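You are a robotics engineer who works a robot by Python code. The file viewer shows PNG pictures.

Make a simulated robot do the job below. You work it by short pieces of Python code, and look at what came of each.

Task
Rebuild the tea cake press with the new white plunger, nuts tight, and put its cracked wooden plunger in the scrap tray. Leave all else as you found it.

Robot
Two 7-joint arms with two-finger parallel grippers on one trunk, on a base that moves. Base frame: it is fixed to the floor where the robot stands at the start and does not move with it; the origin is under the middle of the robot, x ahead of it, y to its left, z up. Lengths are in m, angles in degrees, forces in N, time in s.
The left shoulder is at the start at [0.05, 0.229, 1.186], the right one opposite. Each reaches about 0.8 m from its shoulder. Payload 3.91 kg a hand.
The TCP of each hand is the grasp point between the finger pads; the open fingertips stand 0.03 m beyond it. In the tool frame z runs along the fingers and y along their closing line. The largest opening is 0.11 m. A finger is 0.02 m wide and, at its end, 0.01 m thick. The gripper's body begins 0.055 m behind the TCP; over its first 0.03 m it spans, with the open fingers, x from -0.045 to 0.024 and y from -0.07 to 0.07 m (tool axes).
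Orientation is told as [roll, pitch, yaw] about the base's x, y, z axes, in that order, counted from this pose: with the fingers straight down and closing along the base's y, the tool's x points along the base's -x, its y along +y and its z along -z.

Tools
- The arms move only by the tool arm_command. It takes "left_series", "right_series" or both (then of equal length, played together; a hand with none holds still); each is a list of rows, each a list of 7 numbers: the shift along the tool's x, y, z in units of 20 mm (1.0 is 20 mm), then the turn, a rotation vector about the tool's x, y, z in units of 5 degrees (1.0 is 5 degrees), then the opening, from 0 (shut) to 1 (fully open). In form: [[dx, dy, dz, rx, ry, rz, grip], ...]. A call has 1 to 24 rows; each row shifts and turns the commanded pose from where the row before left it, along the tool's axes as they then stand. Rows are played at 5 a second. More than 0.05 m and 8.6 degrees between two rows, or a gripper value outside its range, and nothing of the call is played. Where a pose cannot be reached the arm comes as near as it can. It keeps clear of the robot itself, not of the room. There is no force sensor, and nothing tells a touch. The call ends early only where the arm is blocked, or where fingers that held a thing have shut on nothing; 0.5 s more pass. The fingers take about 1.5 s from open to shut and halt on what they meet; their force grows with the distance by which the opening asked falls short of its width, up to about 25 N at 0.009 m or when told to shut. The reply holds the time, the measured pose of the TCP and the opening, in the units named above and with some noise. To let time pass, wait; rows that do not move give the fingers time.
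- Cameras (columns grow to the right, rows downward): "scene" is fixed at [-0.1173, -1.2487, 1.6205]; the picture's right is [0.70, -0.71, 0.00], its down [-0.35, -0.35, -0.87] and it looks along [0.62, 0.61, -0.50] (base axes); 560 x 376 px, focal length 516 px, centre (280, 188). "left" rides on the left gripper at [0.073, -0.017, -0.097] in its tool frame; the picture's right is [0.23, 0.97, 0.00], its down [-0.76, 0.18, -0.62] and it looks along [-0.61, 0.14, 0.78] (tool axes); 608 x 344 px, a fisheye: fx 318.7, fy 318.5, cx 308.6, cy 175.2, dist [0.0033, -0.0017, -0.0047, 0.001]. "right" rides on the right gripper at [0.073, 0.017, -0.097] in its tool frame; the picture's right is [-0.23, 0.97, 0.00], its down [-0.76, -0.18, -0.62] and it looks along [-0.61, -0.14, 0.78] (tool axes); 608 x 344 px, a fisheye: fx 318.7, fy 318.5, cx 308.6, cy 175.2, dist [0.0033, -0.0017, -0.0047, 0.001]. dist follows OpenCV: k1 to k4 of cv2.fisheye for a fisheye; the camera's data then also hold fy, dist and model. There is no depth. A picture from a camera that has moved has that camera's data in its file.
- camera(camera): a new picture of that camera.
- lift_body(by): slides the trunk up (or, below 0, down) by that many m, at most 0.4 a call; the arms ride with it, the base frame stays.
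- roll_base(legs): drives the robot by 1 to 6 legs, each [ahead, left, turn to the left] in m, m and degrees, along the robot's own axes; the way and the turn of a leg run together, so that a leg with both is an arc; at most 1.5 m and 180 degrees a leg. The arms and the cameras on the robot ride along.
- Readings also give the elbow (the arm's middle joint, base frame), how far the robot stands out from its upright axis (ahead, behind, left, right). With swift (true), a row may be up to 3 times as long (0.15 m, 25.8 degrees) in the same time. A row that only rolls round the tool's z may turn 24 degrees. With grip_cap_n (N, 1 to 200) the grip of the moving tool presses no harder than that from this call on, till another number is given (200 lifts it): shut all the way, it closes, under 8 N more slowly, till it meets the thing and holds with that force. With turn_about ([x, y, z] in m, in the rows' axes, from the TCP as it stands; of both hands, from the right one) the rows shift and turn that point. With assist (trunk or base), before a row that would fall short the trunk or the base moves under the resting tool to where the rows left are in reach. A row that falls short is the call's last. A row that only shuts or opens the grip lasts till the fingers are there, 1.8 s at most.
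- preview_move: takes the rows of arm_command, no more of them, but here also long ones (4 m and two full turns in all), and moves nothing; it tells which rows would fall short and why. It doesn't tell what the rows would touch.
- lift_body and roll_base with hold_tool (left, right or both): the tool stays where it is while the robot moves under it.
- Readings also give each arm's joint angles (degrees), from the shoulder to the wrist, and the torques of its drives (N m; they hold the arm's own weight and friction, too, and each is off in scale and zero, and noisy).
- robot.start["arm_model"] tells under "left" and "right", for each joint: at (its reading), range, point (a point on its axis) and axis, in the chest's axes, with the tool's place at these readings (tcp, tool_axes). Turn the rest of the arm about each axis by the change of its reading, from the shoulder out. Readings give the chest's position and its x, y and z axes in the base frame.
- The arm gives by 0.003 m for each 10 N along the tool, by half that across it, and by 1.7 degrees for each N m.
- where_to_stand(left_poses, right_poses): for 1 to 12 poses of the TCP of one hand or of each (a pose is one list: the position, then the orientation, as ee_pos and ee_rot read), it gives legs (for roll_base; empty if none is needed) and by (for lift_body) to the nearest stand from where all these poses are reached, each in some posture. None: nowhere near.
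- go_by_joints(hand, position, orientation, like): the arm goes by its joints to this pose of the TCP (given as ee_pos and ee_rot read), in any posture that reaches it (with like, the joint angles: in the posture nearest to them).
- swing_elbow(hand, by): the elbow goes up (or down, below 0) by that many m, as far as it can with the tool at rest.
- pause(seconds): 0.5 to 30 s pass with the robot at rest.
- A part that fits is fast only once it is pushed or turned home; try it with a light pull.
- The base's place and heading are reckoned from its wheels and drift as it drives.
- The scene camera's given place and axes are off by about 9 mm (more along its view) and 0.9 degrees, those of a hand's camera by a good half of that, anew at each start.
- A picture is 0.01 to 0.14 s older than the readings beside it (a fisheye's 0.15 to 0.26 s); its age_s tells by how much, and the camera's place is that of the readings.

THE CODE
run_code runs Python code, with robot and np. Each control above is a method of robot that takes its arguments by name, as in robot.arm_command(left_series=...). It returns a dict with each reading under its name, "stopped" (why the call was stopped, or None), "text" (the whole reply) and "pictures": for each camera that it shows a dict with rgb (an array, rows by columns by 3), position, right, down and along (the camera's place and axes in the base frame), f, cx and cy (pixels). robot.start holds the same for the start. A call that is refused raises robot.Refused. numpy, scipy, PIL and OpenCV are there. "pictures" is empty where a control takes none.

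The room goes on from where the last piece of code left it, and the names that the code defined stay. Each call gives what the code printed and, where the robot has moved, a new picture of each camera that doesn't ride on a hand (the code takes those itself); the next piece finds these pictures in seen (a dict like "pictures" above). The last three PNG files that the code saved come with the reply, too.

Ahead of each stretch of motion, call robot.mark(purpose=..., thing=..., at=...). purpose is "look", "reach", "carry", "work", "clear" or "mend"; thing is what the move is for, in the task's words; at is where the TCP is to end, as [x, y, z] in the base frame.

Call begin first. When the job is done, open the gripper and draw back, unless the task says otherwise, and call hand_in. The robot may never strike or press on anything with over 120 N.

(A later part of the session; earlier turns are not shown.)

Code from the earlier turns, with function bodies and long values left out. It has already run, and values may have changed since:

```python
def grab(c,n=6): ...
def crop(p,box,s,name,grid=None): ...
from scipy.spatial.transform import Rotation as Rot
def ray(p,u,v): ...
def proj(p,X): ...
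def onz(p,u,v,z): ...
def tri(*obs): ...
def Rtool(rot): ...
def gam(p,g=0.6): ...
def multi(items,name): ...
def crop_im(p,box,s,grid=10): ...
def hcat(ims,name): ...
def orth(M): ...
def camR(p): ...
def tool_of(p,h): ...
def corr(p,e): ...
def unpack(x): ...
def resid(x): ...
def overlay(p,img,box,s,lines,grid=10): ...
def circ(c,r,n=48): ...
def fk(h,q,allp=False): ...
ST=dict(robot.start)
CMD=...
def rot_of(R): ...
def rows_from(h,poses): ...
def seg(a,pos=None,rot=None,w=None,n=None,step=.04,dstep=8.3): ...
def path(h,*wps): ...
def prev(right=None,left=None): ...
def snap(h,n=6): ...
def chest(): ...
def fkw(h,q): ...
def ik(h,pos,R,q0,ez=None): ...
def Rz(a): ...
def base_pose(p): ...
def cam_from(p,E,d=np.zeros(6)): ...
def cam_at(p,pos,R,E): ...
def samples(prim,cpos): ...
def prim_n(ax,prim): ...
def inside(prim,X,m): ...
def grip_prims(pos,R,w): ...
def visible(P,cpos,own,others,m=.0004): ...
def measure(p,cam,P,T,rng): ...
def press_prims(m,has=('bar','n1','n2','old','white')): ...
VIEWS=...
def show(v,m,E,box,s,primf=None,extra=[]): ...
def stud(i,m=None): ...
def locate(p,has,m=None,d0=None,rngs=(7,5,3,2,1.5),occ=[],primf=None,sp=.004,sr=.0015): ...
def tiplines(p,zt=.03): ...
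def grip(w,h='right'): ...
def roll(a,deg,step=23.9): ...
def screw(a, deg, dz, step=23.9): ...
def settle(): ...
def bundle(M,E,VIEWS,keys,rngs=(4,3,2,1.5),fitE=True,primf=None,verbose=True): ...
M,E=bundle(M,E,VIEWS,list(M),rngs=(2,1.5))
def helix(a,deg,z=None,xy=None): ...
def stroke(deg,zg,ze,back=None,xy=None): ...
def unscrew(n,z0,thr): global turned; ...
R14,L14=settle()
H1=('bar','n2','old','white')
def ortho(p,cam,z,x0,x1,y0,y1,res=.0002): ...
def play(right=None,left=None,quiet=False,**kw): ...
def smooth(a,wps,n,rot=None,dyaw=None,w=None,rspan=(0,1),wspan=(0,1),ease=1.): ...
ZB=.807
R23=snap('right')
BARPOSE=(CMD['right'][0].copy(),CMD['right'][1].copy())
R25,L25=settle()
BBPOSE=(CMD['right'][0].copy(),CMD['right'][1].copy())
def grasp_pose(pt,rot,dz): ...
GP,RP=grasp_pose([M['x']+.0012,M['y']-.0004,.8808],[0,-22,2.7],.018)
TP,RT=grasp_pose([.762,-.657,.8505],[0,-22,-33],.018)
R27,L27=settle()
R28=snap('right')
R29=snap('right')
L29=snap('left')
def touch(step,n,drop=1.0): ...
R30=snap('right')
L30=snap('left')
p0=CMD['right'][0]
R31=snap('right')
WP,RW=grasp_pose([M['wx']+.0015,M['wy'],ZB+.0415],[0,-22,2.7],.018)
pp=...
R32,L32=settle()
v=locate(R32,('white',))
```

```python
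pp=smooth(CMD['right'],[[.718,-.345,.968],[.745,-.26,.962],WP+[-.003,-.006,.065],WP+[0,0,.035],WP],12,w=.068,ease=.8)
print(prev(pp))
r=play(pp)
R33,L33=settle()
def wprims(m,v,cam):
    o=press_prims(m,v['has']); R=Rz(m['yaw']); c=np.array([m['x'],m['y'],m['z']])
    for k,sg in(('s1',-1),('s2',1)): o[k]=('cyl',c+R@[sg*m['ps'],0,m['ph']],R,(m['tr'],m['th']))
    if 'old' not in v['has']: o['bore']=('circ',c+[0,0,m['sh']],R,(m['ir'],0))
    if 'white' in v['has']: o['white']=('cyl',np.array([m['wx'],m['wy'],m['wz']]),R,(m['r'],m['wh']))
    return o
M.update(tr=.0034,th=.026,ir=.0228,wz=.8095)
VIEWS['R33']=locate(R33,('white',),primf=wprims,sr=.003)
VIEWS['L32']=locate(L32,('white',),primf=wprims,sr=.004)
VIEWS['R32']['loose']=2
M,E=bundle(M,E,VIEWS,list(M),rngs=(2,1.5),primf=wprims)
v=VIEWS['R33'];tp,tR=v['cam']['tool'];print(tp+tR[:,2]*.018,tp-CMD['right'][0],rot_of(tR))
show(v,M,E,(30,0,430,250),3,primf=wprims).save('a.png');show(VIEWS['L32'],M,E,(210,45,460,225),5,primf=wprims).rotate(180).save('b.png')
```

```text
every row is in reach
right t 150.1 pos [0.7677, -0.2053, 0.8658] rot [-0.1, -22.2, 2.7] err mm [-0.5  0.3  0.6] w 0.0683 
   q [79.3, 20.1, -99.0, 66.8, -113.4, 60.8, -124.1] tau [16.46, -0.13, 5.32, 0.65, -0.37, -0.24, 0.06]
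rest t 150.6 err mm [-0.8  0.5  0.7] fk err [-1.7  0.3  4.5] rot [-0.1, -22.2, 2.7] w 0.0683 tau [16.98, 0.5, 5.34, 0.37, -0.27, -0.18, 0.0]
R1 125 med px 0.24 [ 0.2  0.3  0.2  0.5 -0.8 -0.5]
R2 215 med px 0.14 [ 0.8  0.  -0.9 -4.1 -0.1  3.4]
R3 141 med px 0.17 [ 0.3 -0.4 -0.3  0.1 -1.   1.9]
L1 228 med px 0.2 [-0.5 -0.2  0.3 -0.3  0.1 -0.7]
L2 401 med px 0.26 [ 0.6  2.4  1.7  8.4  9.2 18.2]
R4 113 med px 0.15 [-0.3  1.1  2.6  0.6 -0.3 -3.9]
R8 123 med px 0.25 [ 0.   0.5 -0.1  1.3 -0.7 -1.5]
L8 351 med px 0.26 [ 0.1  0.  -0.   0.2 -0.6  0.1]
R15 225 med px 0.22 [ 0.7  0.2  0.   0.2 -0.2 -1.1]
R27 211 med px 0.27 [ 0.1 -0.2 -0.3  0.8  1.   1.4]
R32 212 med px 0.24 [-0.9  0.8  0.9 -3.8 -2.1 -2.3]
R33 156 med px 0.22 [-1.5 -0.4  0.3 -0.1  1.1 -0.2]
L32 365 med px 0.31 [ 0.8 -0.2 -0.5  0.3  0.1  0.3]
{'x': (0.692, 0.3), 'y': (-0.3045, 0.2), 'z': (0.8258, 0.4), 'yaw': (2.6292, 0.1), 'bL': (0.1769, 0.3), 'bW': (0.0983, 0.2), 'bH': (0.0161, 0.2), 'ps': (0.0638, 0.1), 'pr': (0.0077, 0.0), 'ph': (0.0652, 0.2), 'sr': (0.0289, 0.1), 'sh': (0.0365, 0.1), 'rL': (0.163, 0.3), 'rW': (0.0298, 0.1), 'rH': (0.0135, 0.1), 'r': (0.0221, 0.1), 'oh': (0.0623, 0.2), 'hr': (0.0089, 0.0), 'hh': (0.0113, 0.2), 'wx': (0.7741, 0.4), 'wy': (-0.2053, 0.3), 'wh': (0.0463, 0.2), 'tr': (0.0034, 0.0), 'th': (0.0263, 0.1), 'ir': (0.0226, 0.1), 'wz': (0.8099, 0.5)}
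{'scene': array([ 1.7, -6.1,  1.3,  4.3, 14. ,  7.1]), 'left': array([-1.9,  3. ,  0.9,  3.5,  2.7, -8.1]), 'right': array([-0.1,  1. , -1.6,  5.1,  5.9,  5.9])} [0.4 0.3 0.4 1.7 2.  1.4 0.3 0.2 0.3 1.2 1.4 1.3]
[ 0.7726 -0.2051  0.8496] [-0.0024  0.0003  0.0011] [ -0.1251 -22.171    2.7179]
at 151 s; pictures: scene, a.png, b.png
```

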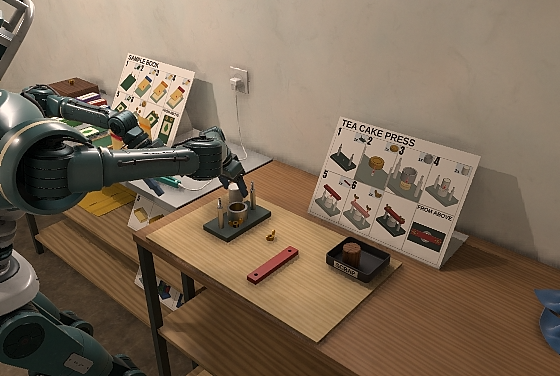

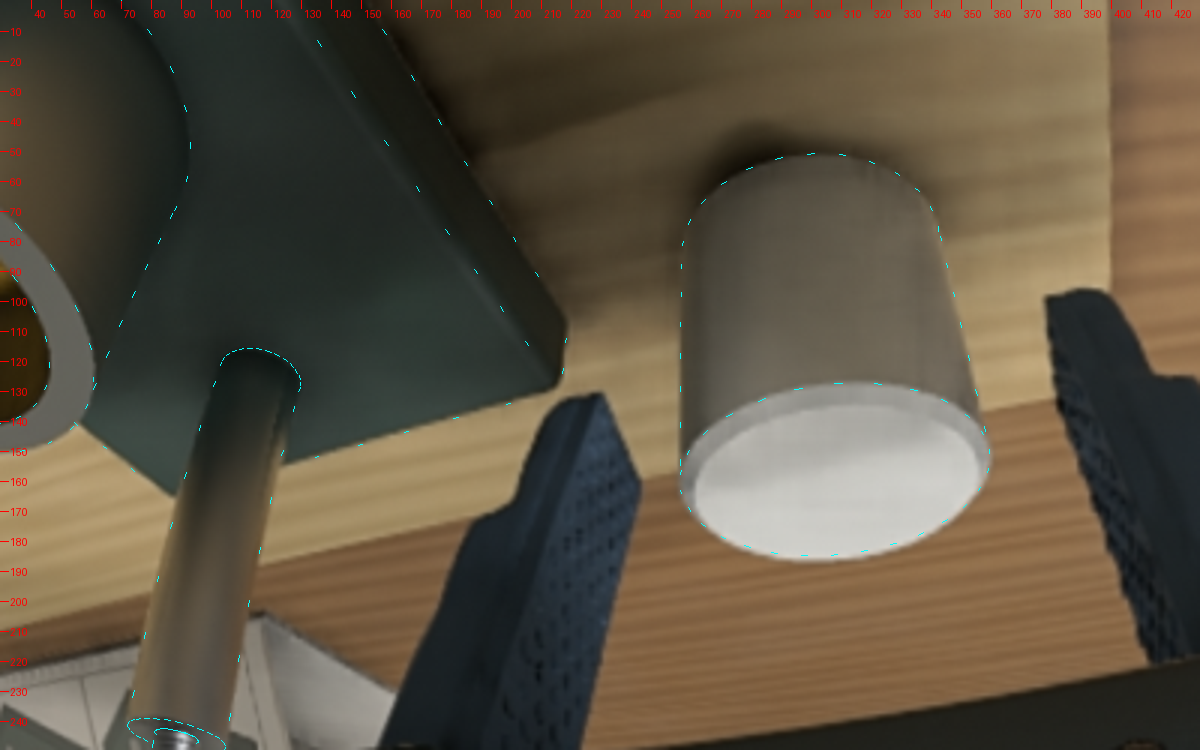

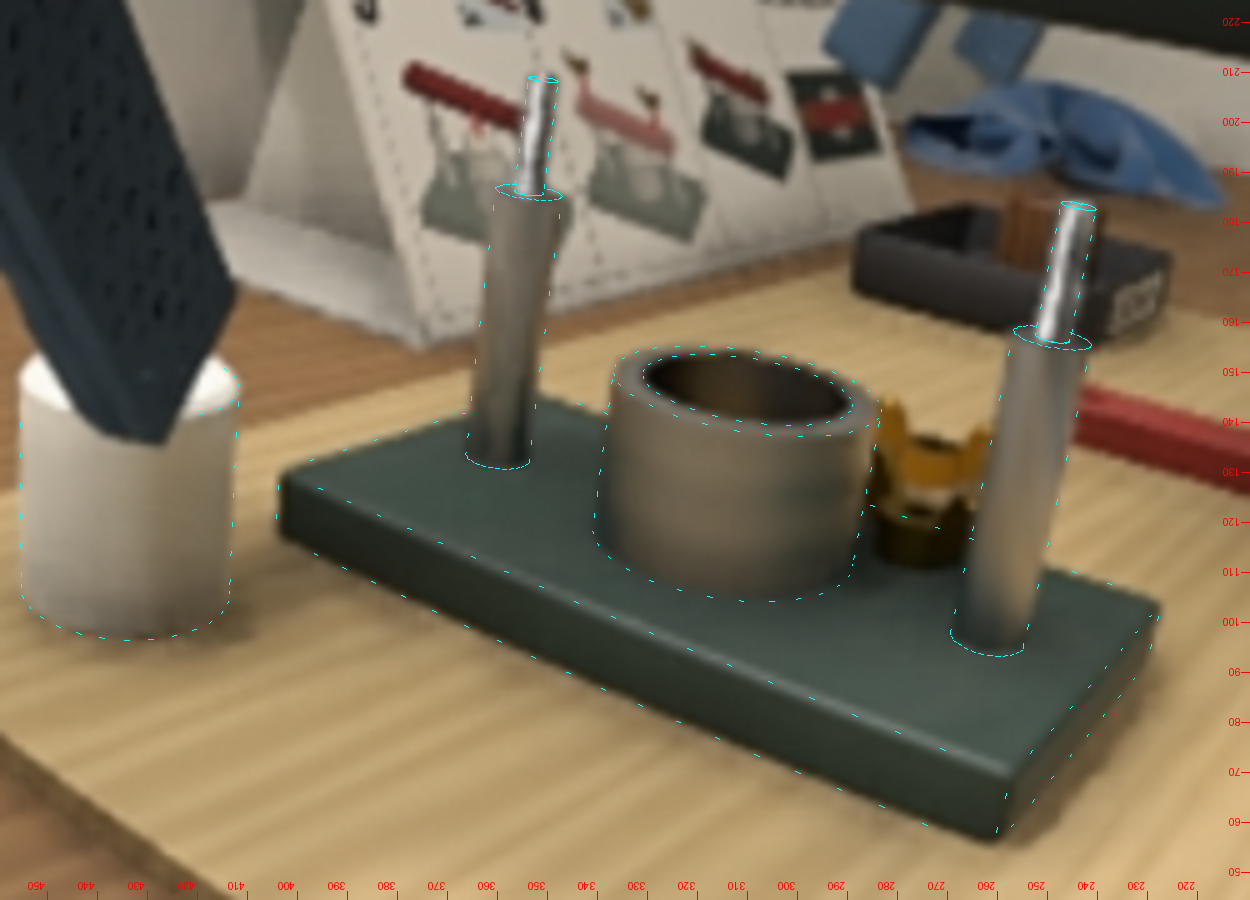

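```python
WP=CMD['right'][0]+[.001,0,0]
r=play(path('right',dict(pos=WP,w=.06,n=1),dict(w=0,n=1)))
R34=snap('right')
IP=GP+[.0015,0,0]
robot.mark(purpose='carry',thing='new white plunger',at=IP.tolist())
pp=smooth(CMD['right'],[WP+[0,0,.02],[.748,-.213,.925],[.708,-.24,.94],IP+[.003,.014,.04],IP+[0,0,.034],IP+[0,0,.028]],16)
print(prev(pp))
r=play(pp)
R35,L35=settle()
hcat([crop_im(R34,(200,0,400,245),3),crop_im(R35,(200,0,400,245),3)],'a.png');crop_im(L35,(210,45,410,235),5).rotate(180).save('b.png')
```

```text
right t 152.2 pos [0.7692, -0.2061, 0.8672] rot [-0.1, -22.2, 2.8] err mm [ 0.  -0.5  2. ] w 0.0428 
   q [79.3, 19.9, -99.0, 66.4, -113.3, 60.7, -124.5] tau [16.65, -0.35, 5.39, 0.23, -0.28, -0.21, 0.03]
every row is in reach
right t 155.7 pos [0.6868, -0.3041, 0.9252] rot [-0.1, -22.1, 2.8] err mm [-0.8  1.2 -0.3] w 0.0428 
   q [85.7, 46.1, -98.9, 100.2, -114.8, 67.1, -118.9] tau [13.85, -0.11, 6.38, 0.35, -0.44, -0.28, 0.03]
rest t 156.2 err mm [-0.8  1.3 -0.1] fk err [-1.7  0.3  3.7] rot [-0.1, -22.1, 2.8] w 0.0428 tau [14.34, 0.42, 6.42, 0.43, -0.36, -0.2, 0.01]
at 156 s; pictures: scene, a.png, b.png
```

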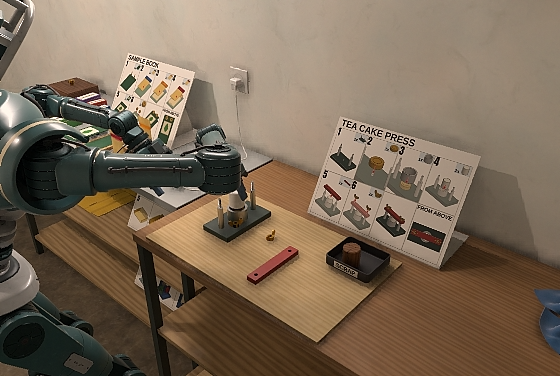

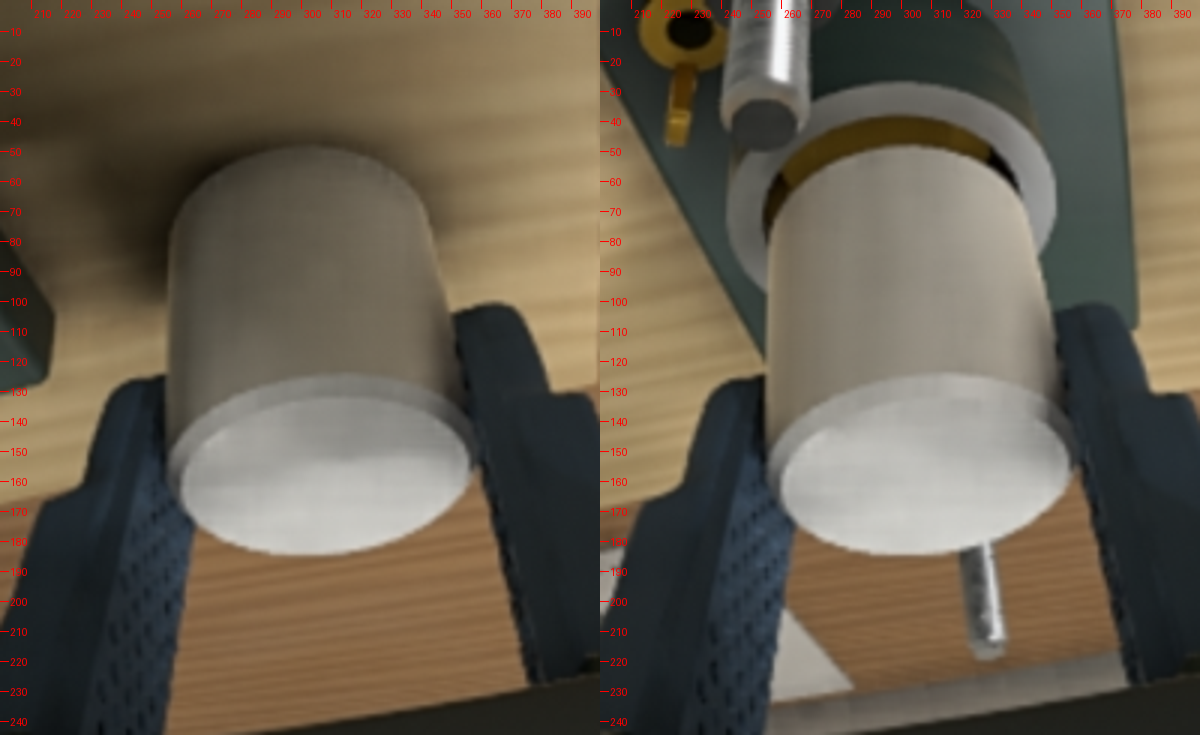

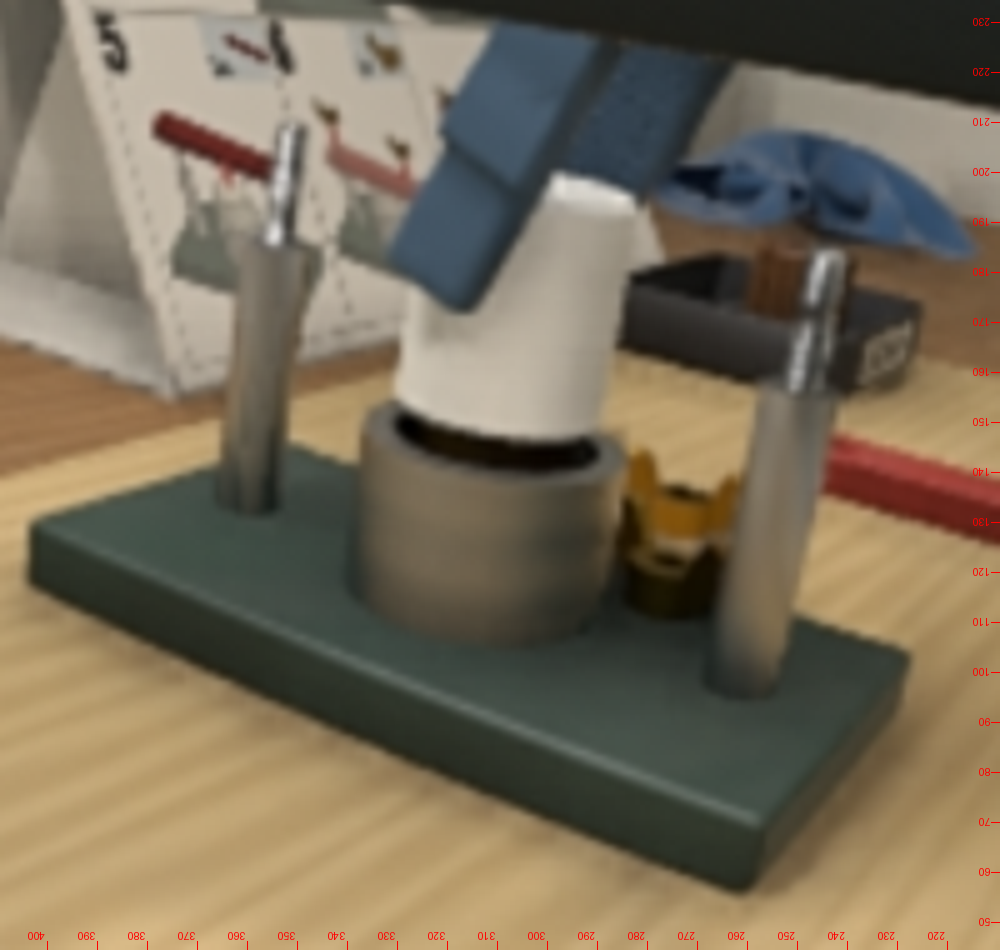

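```python
m2=dict(M,wx=M['x'],wy=M['y'],wz=.869)
occ=grip_prims(*CMD['right'][:2],.043)
VV={'R':locate(R35,('white',),m=m2,primf=wprims,sr=.003),'L':locate(L35,('white',),m=m2,primf=wprims,sr=.004,occ=occ)}
for k in VV: VV[k]['loose']=3
m3,_=bundle(m2,E,VV,['wx','wy','wz'],rngs=(3,2,1.5),fitE=False,primf=wprims)
print('offset mm',(m3['wx']-M['x'])*1e3,(m3['wy']-M['y'])*1e3,'bottom over rim',(m3['wz']-M['z']-M['sh'])*1e3,'to go',m3['wz']+M['wh']-M['z']-M['oh'])
hcat([show(VV['R'],m3,E,(200,0,400,245),3,primf=wprims),show(VV['L'],m3,E,(260,90,360,210),6,primf=wprims).rotate(180)],'a.png')
```

```text
R 173 med px 0.31 [-0.9 -0.  -0.3 -5.2 -4.7 -4.7]
L 359 med px 0.36 [ 1.8 -1.  -0.6  1.9  3.3 -1.8]
{'wx': (0.6923, 0.2), 'wy': (-0.3035, 0.1), 'wz': (0.8696, 0.2)}
offset mm 0.28019546762436676 1.0304789172151385 bottom over rim 7.328991053239004 to go 0.027810652019243445
at 156 s; pictures: a.png
```

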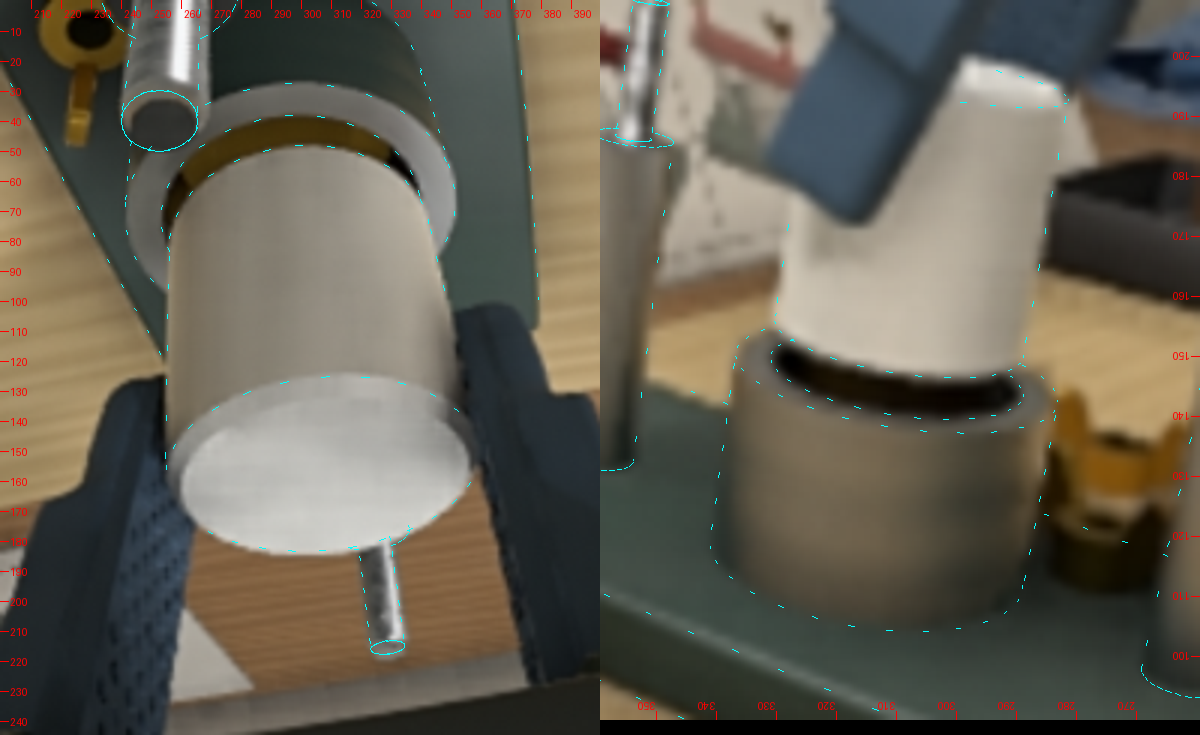

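```python
p0=CMD['right'][0]+[-.0003,-.001,0]; IP=p0-[0,0,.0278]
r=play(path('right',dict(pos=p0-[0,0,.003],n=1),dict(pos=p0-[0,0,.011],n=4)))
t=r['right_joint torques']
if t[0]+t[2]>19.0:
    r=play(path('right',dict(pos=IP+[0,0,.002],n=4),dict(pos=IP-[0,0,.0015],n=2)))
R36,L36=settle()
hcat([crop_im(R28,(200,0,400,245),3),crop_im(R36,(200,0,400,245),3)],'a.png');hcat([crop_im(L27,(210,45,410,235),3.3).rotate(180),crop_im(L36,(210,45,410,235),3.3).rotate(180)],'b.png')
```

```text
right t 157.7 pos [0.6862, -0.3058, 0.9149] rot [-0.1, -22.2, 2.7] err mm [-1.1  0.5  0.4] w 0.0428 
   q [84.6, 45.9, -100.2, 99.5, -116.1, 65.1, -118.3] tau [14.21, 0.54, 6.54, 0.52, -0.35, -0.07, -0.01]
right t 159.1 pos [0.6863, -0.307, 0.8984] rot [-0.1, -22.2, 2.8] err mm [-1.  -0.7  2.2] w 0.0428 
   q [82.9, 45.3, -100.8, 98.4, -117.7, 63.6, -117.8] tau [12.32, -0.02, 5.58, 0.21, -0.29, -0.19, -0.01]
rest t 159.6 err mm [-1.1 -0.7  2.2] fk err [-1.  -0.3  1.8] rot [-0.1, -22.2, 2.8] w 0.0428 tau [12.43, 0.44, 5.24, 0.65, -0.11, -0.14, 0.03]
at 160 s; pictures: scene, a.png, b.png
```

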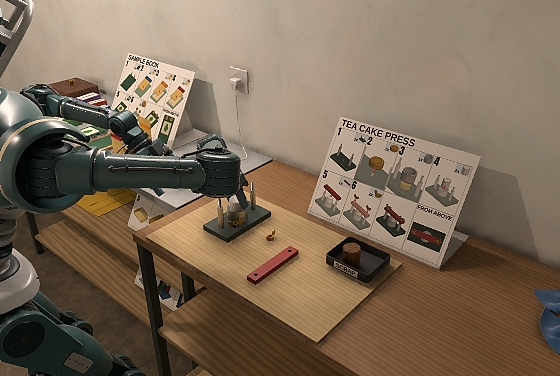

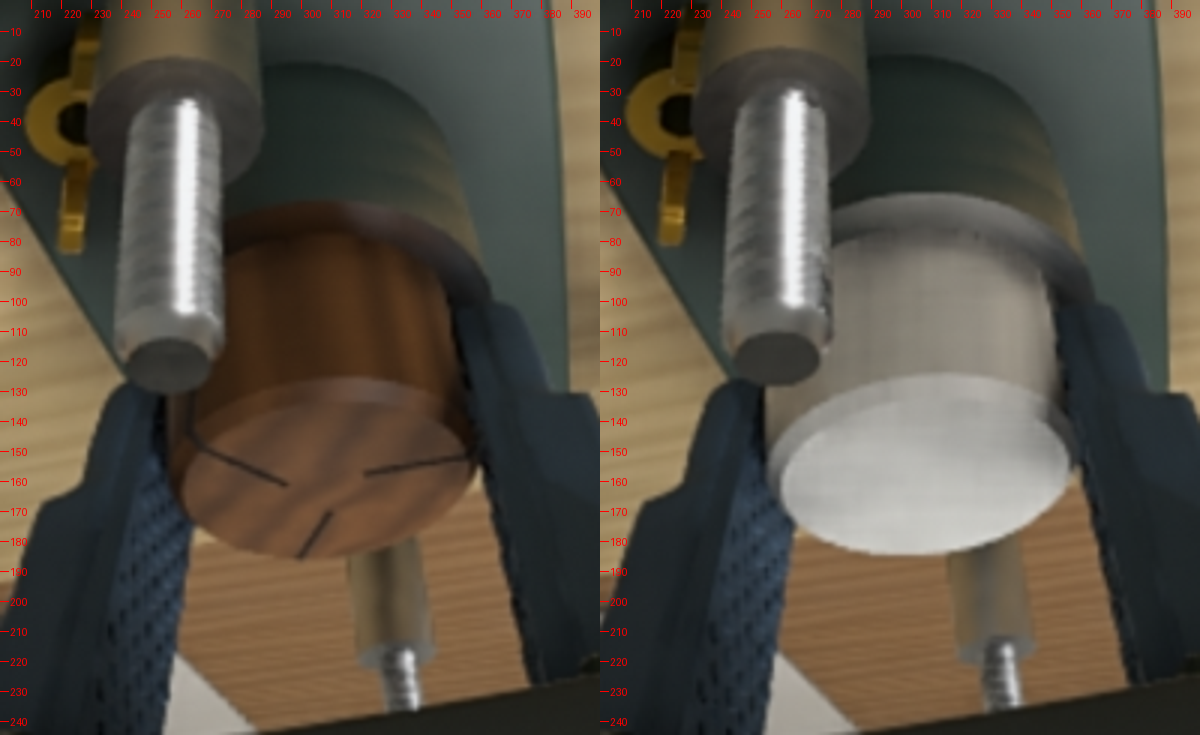

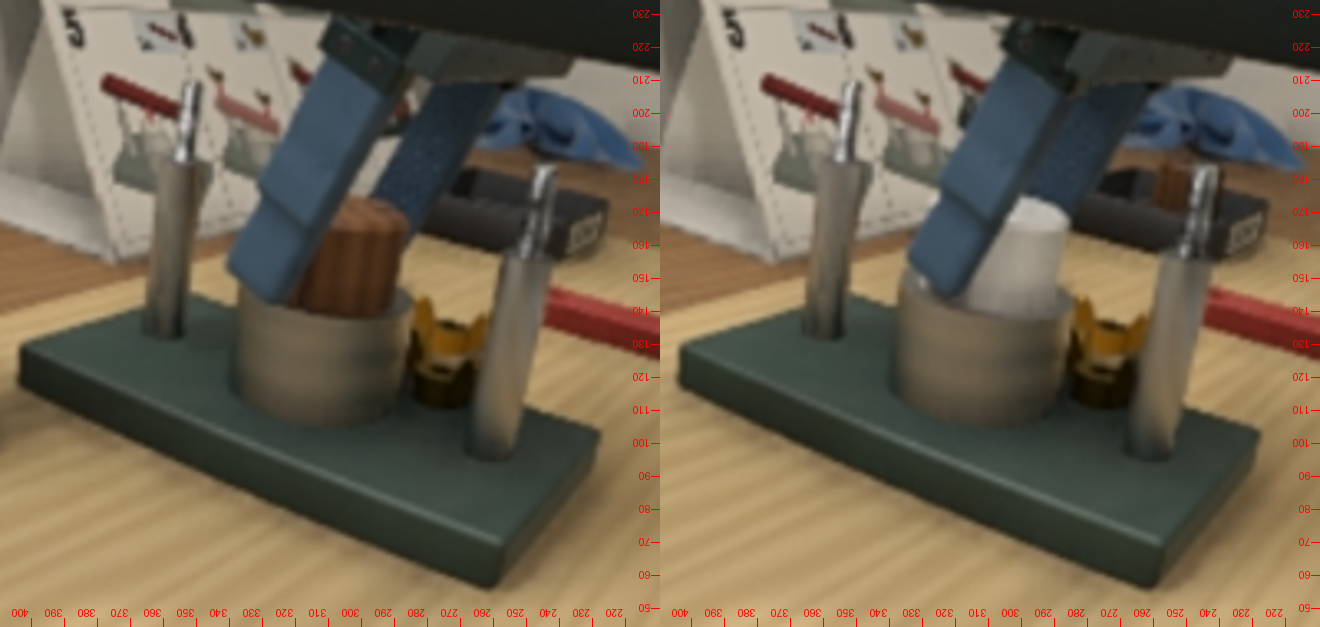

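```python
PL=('old',)
VV={'R':locate(R36,PL,primf=wprims,sr=.003),'L':locate(L36,PL,primf=wprims,sr=.004,occ=grip_prims(*CMD['right'][:2],.043))}
for k in VV: VV[k]['loose']=3
m3,_=bundle(M,E,VV,['oh'],rngs=(2,1.5),fitE=False,primf=wprims);print('old',M['oh'])
assert abs(m3['oh']-M['oh'])<.001
vr=locate(R14,H1);hub=onz(vr['cam'],347.8,140.6,M['z']+M['hh']);wn=onz(vr['cam'],364,132.5,M['z']+.0215);wf=onz(VV['R']['cam'],223.5,73,M['z']+.0215)
print(hub,wn,wf,np.degrees(np.arctan2(*(wf-wn)[1::-1])))
TH=-21.;u=Rz(TH)@[1,0,0];nn=Rz(TH)@[0,1,0]
WG=hub-.014*u-.0007*nn;WG[2]=M['z']+.013+.03
p0=CMD['right'][0]
robot.mark(purpose='clear',thing='new white plunger',at=(p0+[0,0,.035]).tolist())
r=play(grip(.058))
pp=smooth(CMD['right'],[p0+[0,0,.03],[.678,-.312,.952],WG+[.008,.002,.088],WG+[.001,-.001,.07]],10,rot=[0,0,TH],w=.014,rspan=(.35,.85),wspan=(.45,1))
for a in pp: print(a[0],rot_of(a[1]),a[2]*.11)
print(prev(pp))
```

```text
R 159 med px 0.27 [-0.9  1.4 -0.2 -5.1  3.6 -4.8]
L 324 med px 0.34 [ 1.4 -0.9 -0.4  0.5  2.8 -1.9]
{'oh': (0.0631, 0.2)}
old 0.06233878698843236
[ 0.6588 -0.3323  0.837 ] [ 0.6436 -0.3257  0.8473] [ 0.6715 -0.3379  0.8473] -23.57172495129821
right t 160.2 pos [0.687, -0.3058, 0.8966] rot [-0.2, -22.2, 2.8] err mm [-0.3  0.5  0.4] w 0.0577 
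   q [82.8, 45.3, -100.9, 98.4, -117.9, 63.5, -117.7] tau [13.02, 1.11, 5.98, 0.79, -0.4, -0.27, 0.06]
[ 0.6873 -0.3063  0.8989] [  0.  -22.    2.7] 0.05800000000000001
[ 0.6873 -0.3063  0.9066] [  0.  -22.    2.7] 0.05800000000000001
[ 0.6873 -0.3063  0.9183] [  0.  -22.    2.7] 0.05800000000000001
[ 0.6866 -0.3068  0.9332] [  0.4363 -19.8224   0.2033] 0.05800000000000001
[ 0.6804 -0.3106  0.9496] [  0.9967 -15.4247  -4.6501] 0.054000000000000006
[ 0.6688 -0.3175  0.9548] [  1.1665 -10.9978  -9.3726] 0.046000000000000006
[ 0.6549 -0.3253  0.9567] [  0.9672  -6.5722 -14.0257] 0.03800000000000001
[ 0.6493 -0.3279  0.9515] [  0.4108  -2.1771 -18.6669] 0.030000000000000002
[ 0.647  -0.3288  0.9423] [  0.  -0. -21.] 0.02200000000000001
[ 0.6465 -0.3289  0.9388] [  0.  -0. -21.] 0.014000000000000005
every row is in reach
at 160 s; pictures: scene
```

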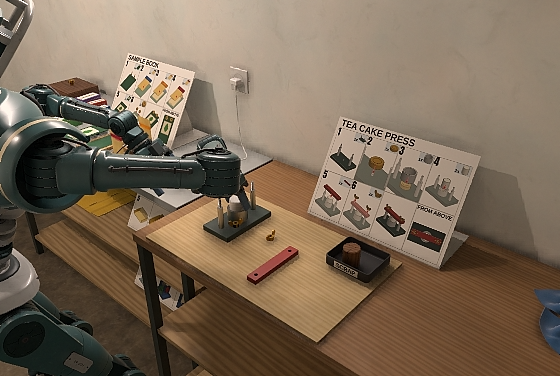

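```python
robot.mark(purpose='mend',thing='near nut (fallen on the base plate)',at=WG.tolist())
pp=smooth(CMD['right'],[p0+[0,0,.03],[.678,-.312,.952],WG+[.008,.002,.088],WG+[.002,-.001,.072],WG+[.002,-.001,.045]],12,rot=[0,0,-22],w=.014,rspan=(.3,.7),wspan=(.35,.8))
r=play(pp)
R37,L37=settle()
VV={'R':locate(R37,PL,primf=wprims,sr=.003),'L':locate(L37,PL,primf=wprims,sr=.004,occ=grip_prims(*CMD['right'][:2],.014))}
m3,_=bundle(M,E,VV,['oh'],rngs=(2,1.5),fitE=False,primf=wprims)
v=VV['R'];tp,tR=v['cam']['tool'];print(tp,tp-CMD['right'][0],rot_of(tR))
ex=[(circ(hub,.0089),'red'),([hub+[0,0,.0103]-.017*u,hub+[0,0,.0103]+.017*u],'red')]
hcat([show(v,M,E,(200,0,450,200),3,primf=wprims,extra=ex),show(VV['L'],M,E,(230,90,350,210),5,primf=wprims,extra=ex).rotate(180)],'a.png')
hcat([crop_im(L25,(270,120,340,190),9).rotate(180),crop_im(L37,(270,120,340,190),9).rotate(180)],'b.png')
```

```text
right t 162.9 pos [0.6455, -0.3295, 0.9155] rot [-0.2, 0.0, -22.0] err mm [-2.  -0.6  1.7] w 0.014 
   q [83.9, 45.5, -96.1, 92.2, -94.8, 79.8, -107.4] tau [13.63, 0.38, 5.89, 0.39, -0.11, -0.09, -0.01]
rest t 163.4 err mm [-2.  -0.4  1.9] fk err [-1.6  0.   0.4] rot [-0.2, 0.0, -22.0] w 0.014 tau [14.37, 0.97, 6.1, 0.44, -0.02, 0.0, 0.0]
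R 167 med px 0.34 [-0.1  1.5 -1.1 -3.3  0.3 -2.3]
L 354 med px 0.34 [ 0.7 -0.5 -0.3  0.8  0.6 -0.3]
{'oh': (0.063, 0.2)}
[ 0.6464 -0.3276  0.9144] [-0.0011  0.0013  0.0007] [ -0.3212  -0.079  -22.1483]
at 163 s; pictures: scene, a.png, b.png
```

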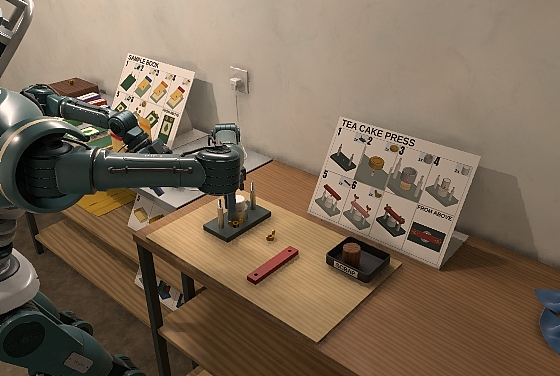

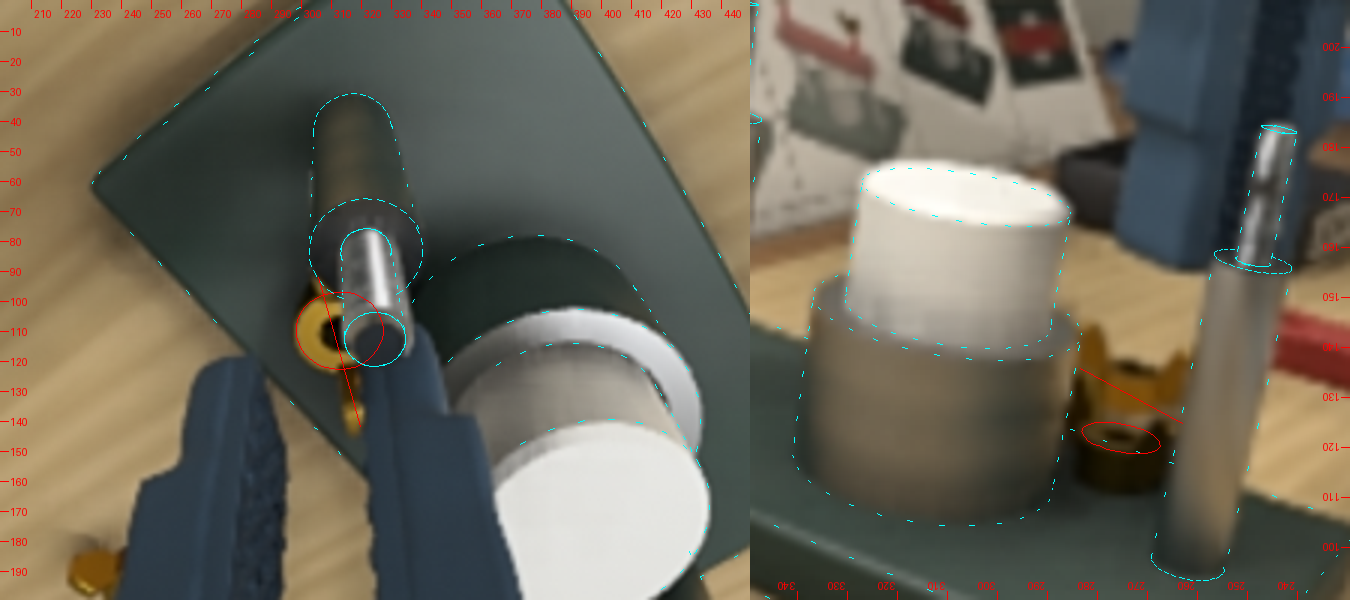

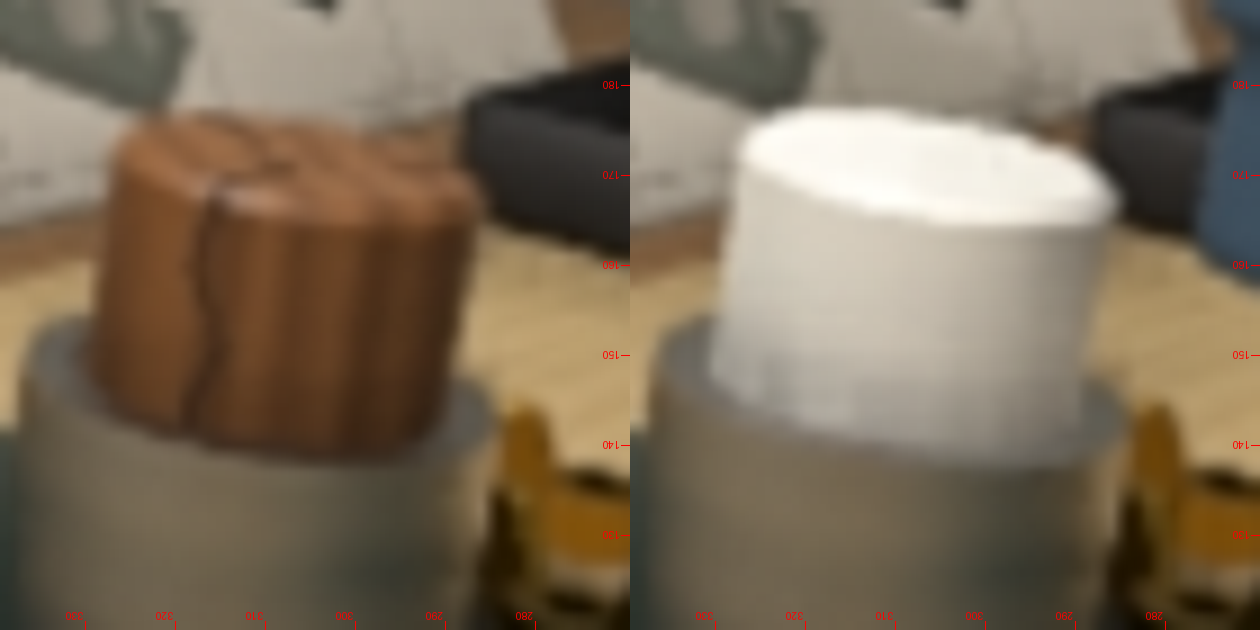

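```python
g=WG+[.0013,-.0009,-.0006]
r=play(path('right',dict(pos=g+[0,0,.03],n=2),dict(pos=g+[0,0,.006],n=3),dict(pos=g,n=2)))
R38=snap('right');L38=snap('left')
t=r['right_joint torques']
if t[0]+t[2]>18: r=play(grip(0))
R39,L39=settle()
hcat([crop_im(R38,(230,60,400,220),3.5),crop_im(R39,(230,60,400,220),3.5)],'a.png')
hcat([crop_im(gam(L38,.8),(220,90,320,210),6).rotate(180),crop_im(gam(L39,.8),(220,90,320,210),6).rotate(180)],'b.png')
```

```text
right t 165.2 pos [0.6449, -0.3287, 0.8686] rot [-0.2, 0.0, -22.0] err mm [-1.9  0.1  0.4] w 0.014 
   q [79.3, 44.1, -97.7, 89.7, -97.9, 75.0, -107.7] tau [13.44, 0.76, 5.66, 0.54, -0.11, -0.08, 0.02]
right t 165.7 pos [0.6449, -0.3287, 0.8686] rot [-0.2, 0.0, -22.0] err mm [-1.9  0.1  0.4] w 0.0029 
   q [79.3, 44.1, -97.6, 89.7, -97.9, 75.0, -107.7] tau [13.85, 0.93, 5.82, 0.85, -0.02, 0.0, 0.01]
rest t 166.2 err mm [-1.9  0.1  0.3] fk err [-1.9  0.3  1. ] rot [-0.2, 0.0, -22.0] w 0.0032 tau [13.9, 0.83, 5.87, 0.63, -0.02, 0.01, -0.01]
at 166 s; pictures: scene, a.png, b.png
```

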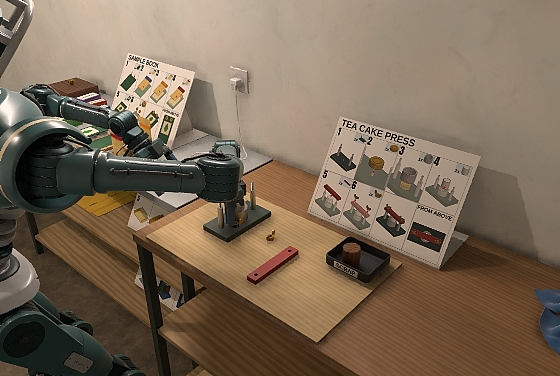

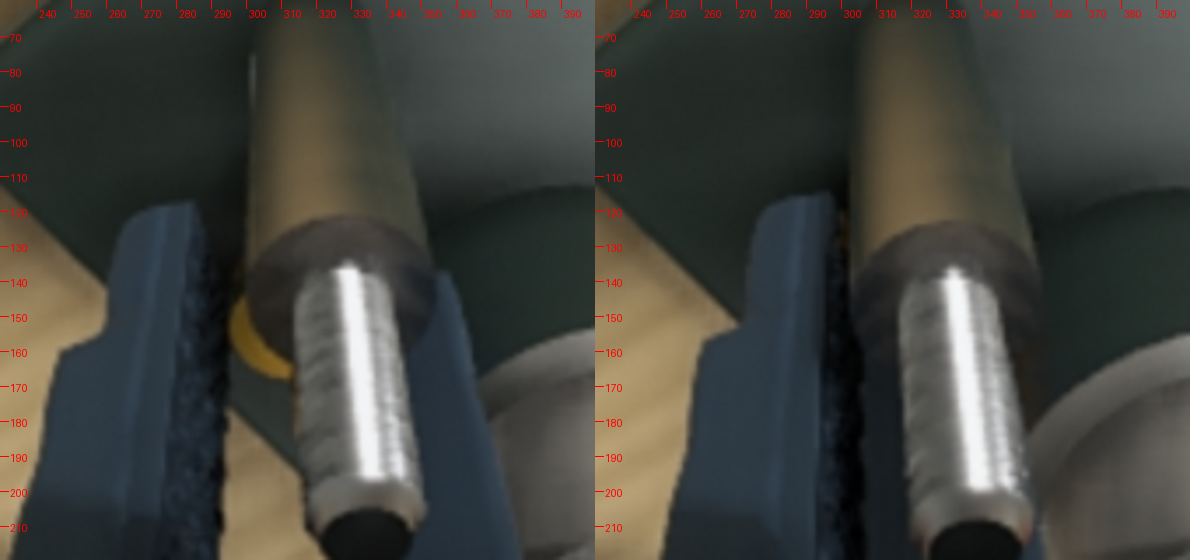

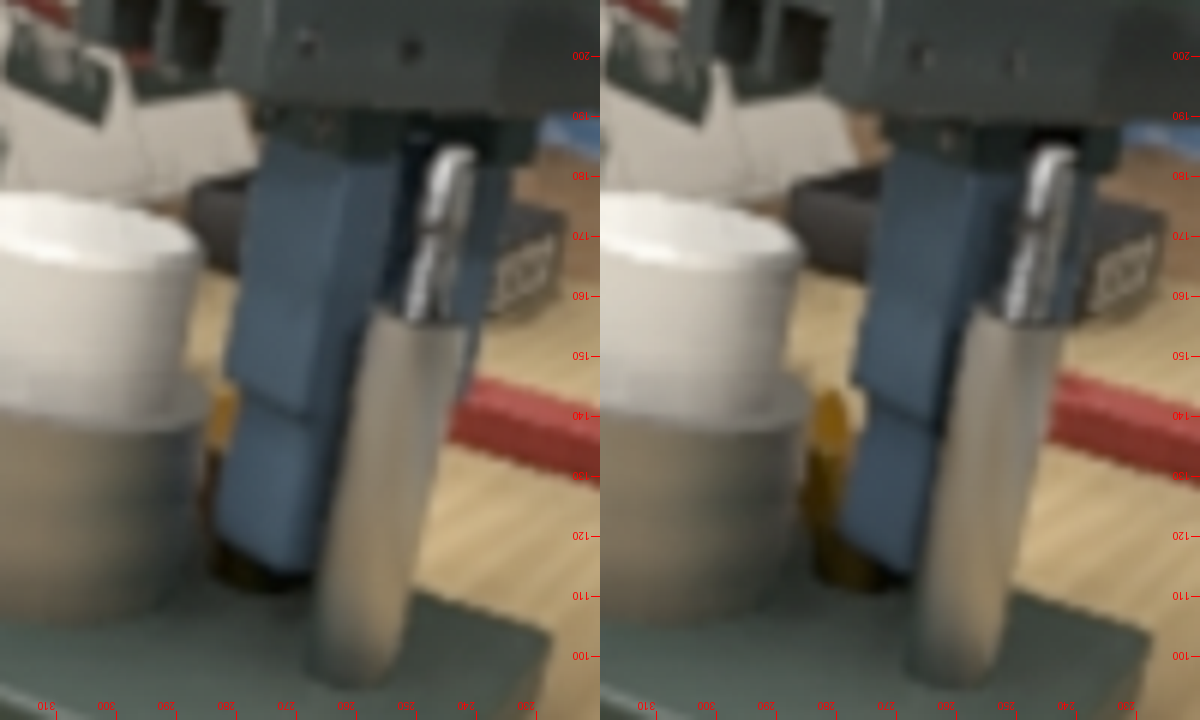

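```python
p0=CMD['right'][0]; SD=np.array([.60,-.435,p0[2]-M['z']+.8085])
pp=smooth(CMD['right'],[p0+[0,0,.006]-.002*nn,p0+[0,0,.012]-.02*nn,[.615,-.40,.878],SD+[.001,.003,.014],SD+[0,0,.0015]],14,rot=[0,0,12],rspan=(.42,.85))
print(prev(pp))
robot.mark(purpose='mend',thing='near nut (fallen on the base plate)',at=SD.tolist())
r=play(pp)
if not r['stopped']: touch(.0015,3,1.0)
R40=snap('right');L40=snap('left')
hcat([crop_im(R40,(230,60,400,220),3.5),crop_im(gam(L40,.8),(150,70,300,210),4.5).rotate(180)],'a.png')
```

```text
every row is in reach
right t 169.3 pos [0.5997, -0.4354, 0.8536] rot [0.0, 0.1, 11.7] err mm [-0.3 -0.4  1.2] w 0.0032 
   q [79.3, 62.3, -101.7, 98.6, -98.5, 69.9, -150.3] tau [10.77, 1.81, 5.72, 0.25, -0.08, -0.06, 0.03]
z 0.8509 0.8511 -0.02
z 0.8494 0.8511 -0.29
z 0.8479 0.851 -2.74
at 171 s; pictures: scene, a.png
```

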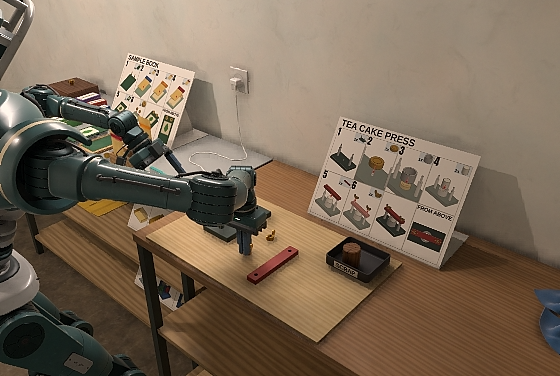

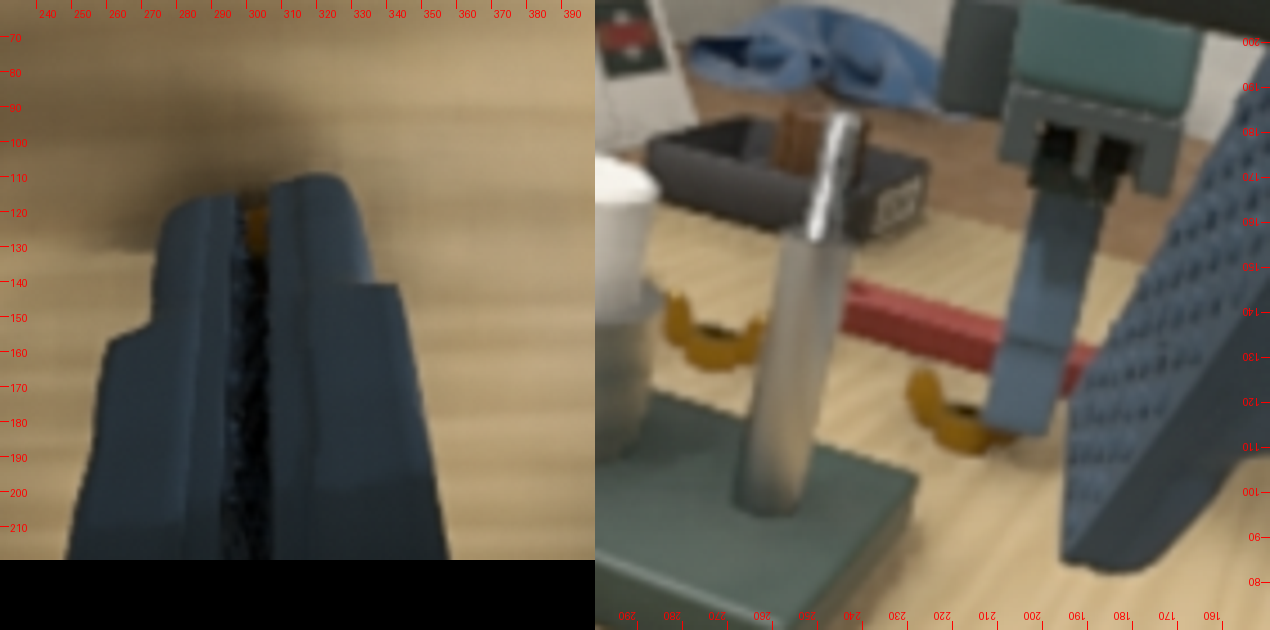

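```python
p0=CMD['right'][0]+[0,0,.0025]
robot.mark(purpose='clear',thing='near nut',at=(p0+[0,0,.03]).tolist())
r=play(path('right',dict(pos=p0,n=1),dict(w=.026,n=1)))
R41=snap('right');N1SET=(CMD['right'][0].copy(),CMD['right'][1].copy())
g=BBPOSE[0]+[0,0,.0003]
robot.mark(purpose='reach',thing='red bar of the press',at=g.tolist())
r=play(smooth(CMD['right'],[p0+[0,0,.018],[.607,-.465,.882],g+[-.001,.004,.03],g+[0,0,.02],g],10,rot=BBPOSE[1],w=.048,rspan=(.3,.7),wspan=(.1,.5)))
R42,L42=settle()
hcat([crop_im(R41,(230,60,400,220),2.5),crop_im(R23,(200,0,400,245),2.5),crop_im(R42,(200,0,400,245),2.5)],'a.png')
```

```text
right t 171.4 pos [0.5983, -0.4362, 0.851] rot [-0.1, 0.0, 11.6] err mm [-1.7 -1.2  0.6] w 0.0256 
   q [79.0, 62.3, -101.8, 98.5, -98.8, 69.6, -150.2] tau [10.95, 1.44, 5.72, 0.7, -0.02, 0.02, 0.0]
right t 173.8 pos [0.6184, -0.5198, 0.8396] rot [0.1, 0.0, 3.0] err mm [-1.6  0.2 -0.7] w 0.0479 
   q [76.6, 65.5, -100.6, 85.3, -93.8, 66.8, -158.8] tau [11.09, 1.84, 5.64, 0.19, -0.14, -0.03, 0.06]
rest t 174.3 err mm [-1.5  0.5 -0.4] fk err [-1.5  0.1 -0.4] rot [0.1, 0.0, 3.0] w 0.0479 tau [11.48, 2.76, 5.51, 0.39, -0.02, 0.03, 0.0]
at 174 s; pictures: scene, a.png
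```

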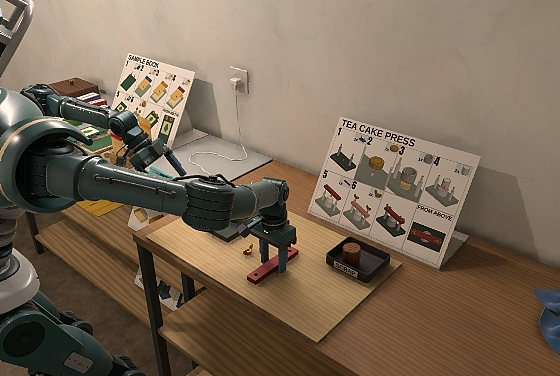

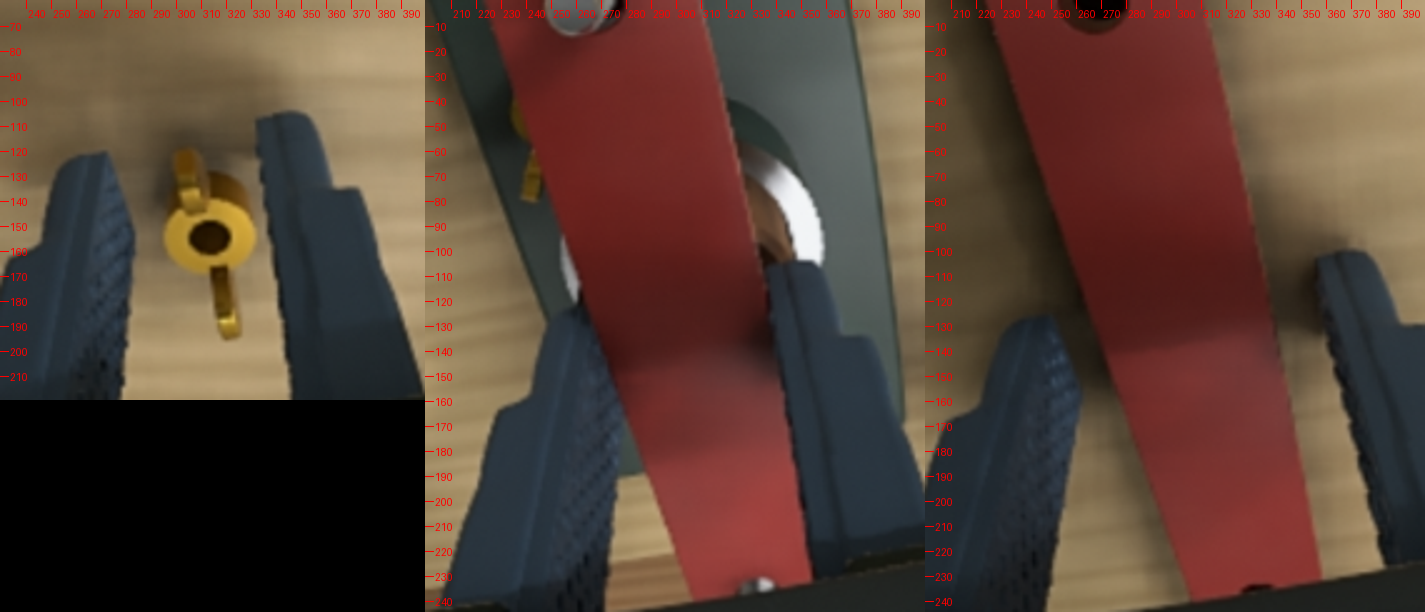

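```python
r=play(path('right',dict(pos=CMD['right'][0]+[.0003,0,.0012],w=.042,n=1),dict(w=0,n=1)))
p0=CMD['right'][0]; GB=BARPOSE[0]
robot.mark(purpose='carry',thing='red bar of the press',at=GB.tolist())
pp=smooth(CMD['right'],[p0+[0,.001,.03],[.635,-.48,.92],[.675,-.375,.966],GB+[-.001,-.008,.042],GB+[0,0,.032]],17,rot=BARPOSE[1])
print(prev(pp))
r=play(pp)
R43,L43=settle()
def bprims(m,v,cam):
    o=wprims(m,v,cam); R=Rz(m['byaw'])@Rot.from_euler('y',m['a_p'],degrees=True).as_matrix(); c=np.array([m['bx'],m['by'],m['bz']])
    o['bar']=('box',c,R,(m['rL']/2,m['rW']/2,m['rH']/2))
    for sg in(-1,1): o['hole%d'%sg]=('circ',c+R@[sg*m['ps'],0,m['rH']/2+.0001],R,(.005,0))
    return o
m2=dict(M,bx=M['x'],by=M['y'],bz=M['z']+M['ph']+M['rH']/2+.032,byaw=M['yaw'],a_p=0.)
def barfit(Rp,Lp,m2):
    VV={'R':locate(Rp,PL,m=m2,primf=bprims,sr=.003),'L':locate(Lp,PL,m=m2,primf=bprims,sr=.004,occ=grip_prims(*CMD['right'][:2],Rp['w']))}
    for k in VV: VV[k]['loose']=2
    m3,_=bundle(m2,E,VV,['bx','by','bz','byaw','a_p'],rngs=(3,2,1.5),fitE=False,primf=bprims)
    print('offset mm',(m3['bx']-M['x'])*1e3,(m3['by']-M['y'])*1e3,'yaw',m3['byaw']-M['yaw'],'above seat',(m3['bz']-M['z']-M['ph']-M['rH']/2)*1e3)
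    hcat([show(VV['R'],m3,E,(200,0,400,245),2.5,primf=bprims),show(VV['L'],m3,E,(210,110,400,235),5,primf=bprims).rotate(180)],'a.png')
    return m3,VV
m3,VV=barfit(R43,L43,m2);print(VV['R']['cam']['tool'][0]-CMD['right'][0])
```

```text
right t 175.1 pos [0.6176, -0.5209, 0.8415] rot [0.1, 0.0, 3.0] err mm [-2.7 -0.9 -0. ] w 0.0297 
   q [76.8, 65.7, -100.5, 85.5, -93.9, 67.1, -158.7] tau [11.8, 2.21, 6.08, -0.02, -0.02, 0.04, -0.05]
every row is in reach
right t 178.9 pos [0.6912, -0.3045, 0.9545] rot [0.1, 0.0, 3.0] err mm [-1.8  0.5 -1. ] w 0.0297 
   q [88.3, 37.2, -94.8, 80.3, -90.3, 84.0, -136.7] tau [15.73, 0.03, 6.34, -0.32, -0.05, -0.05, -0.04]
rest t 179.4 err mm [-1.4  0.4 -1.4] fk err [-1.5 -0.5 -0.3] rot [0.1, 0.0, 3.0] w 0.0297 tau [16.18, -0.19, 6.4, 0.12, -0.03, 0.01, 0.01]
R 86 med px 0.18 [ 0.   0.2 -0.2  2.2  0.9 -2. ]
L 447 med px 0.3 [ 0.6 -0.6 -0.1 -0.1 -0.1 -0.7]
{'bx': (0.6923, 0.3), 'by': (-0.3046, 0.3), 'bz': (0.9287, 0.2), 'byaw': (2.4555, 0.2), 'a_p': (0.1386, 0.1)}
offset mm 0.24472342291803617 -0.05487750986060691 yaw -0.17367333211099067 above seat 31.030671609408515
[-0.0014  0.0004 -0.0009]
at 179 s; pictures: scene, a.png
```

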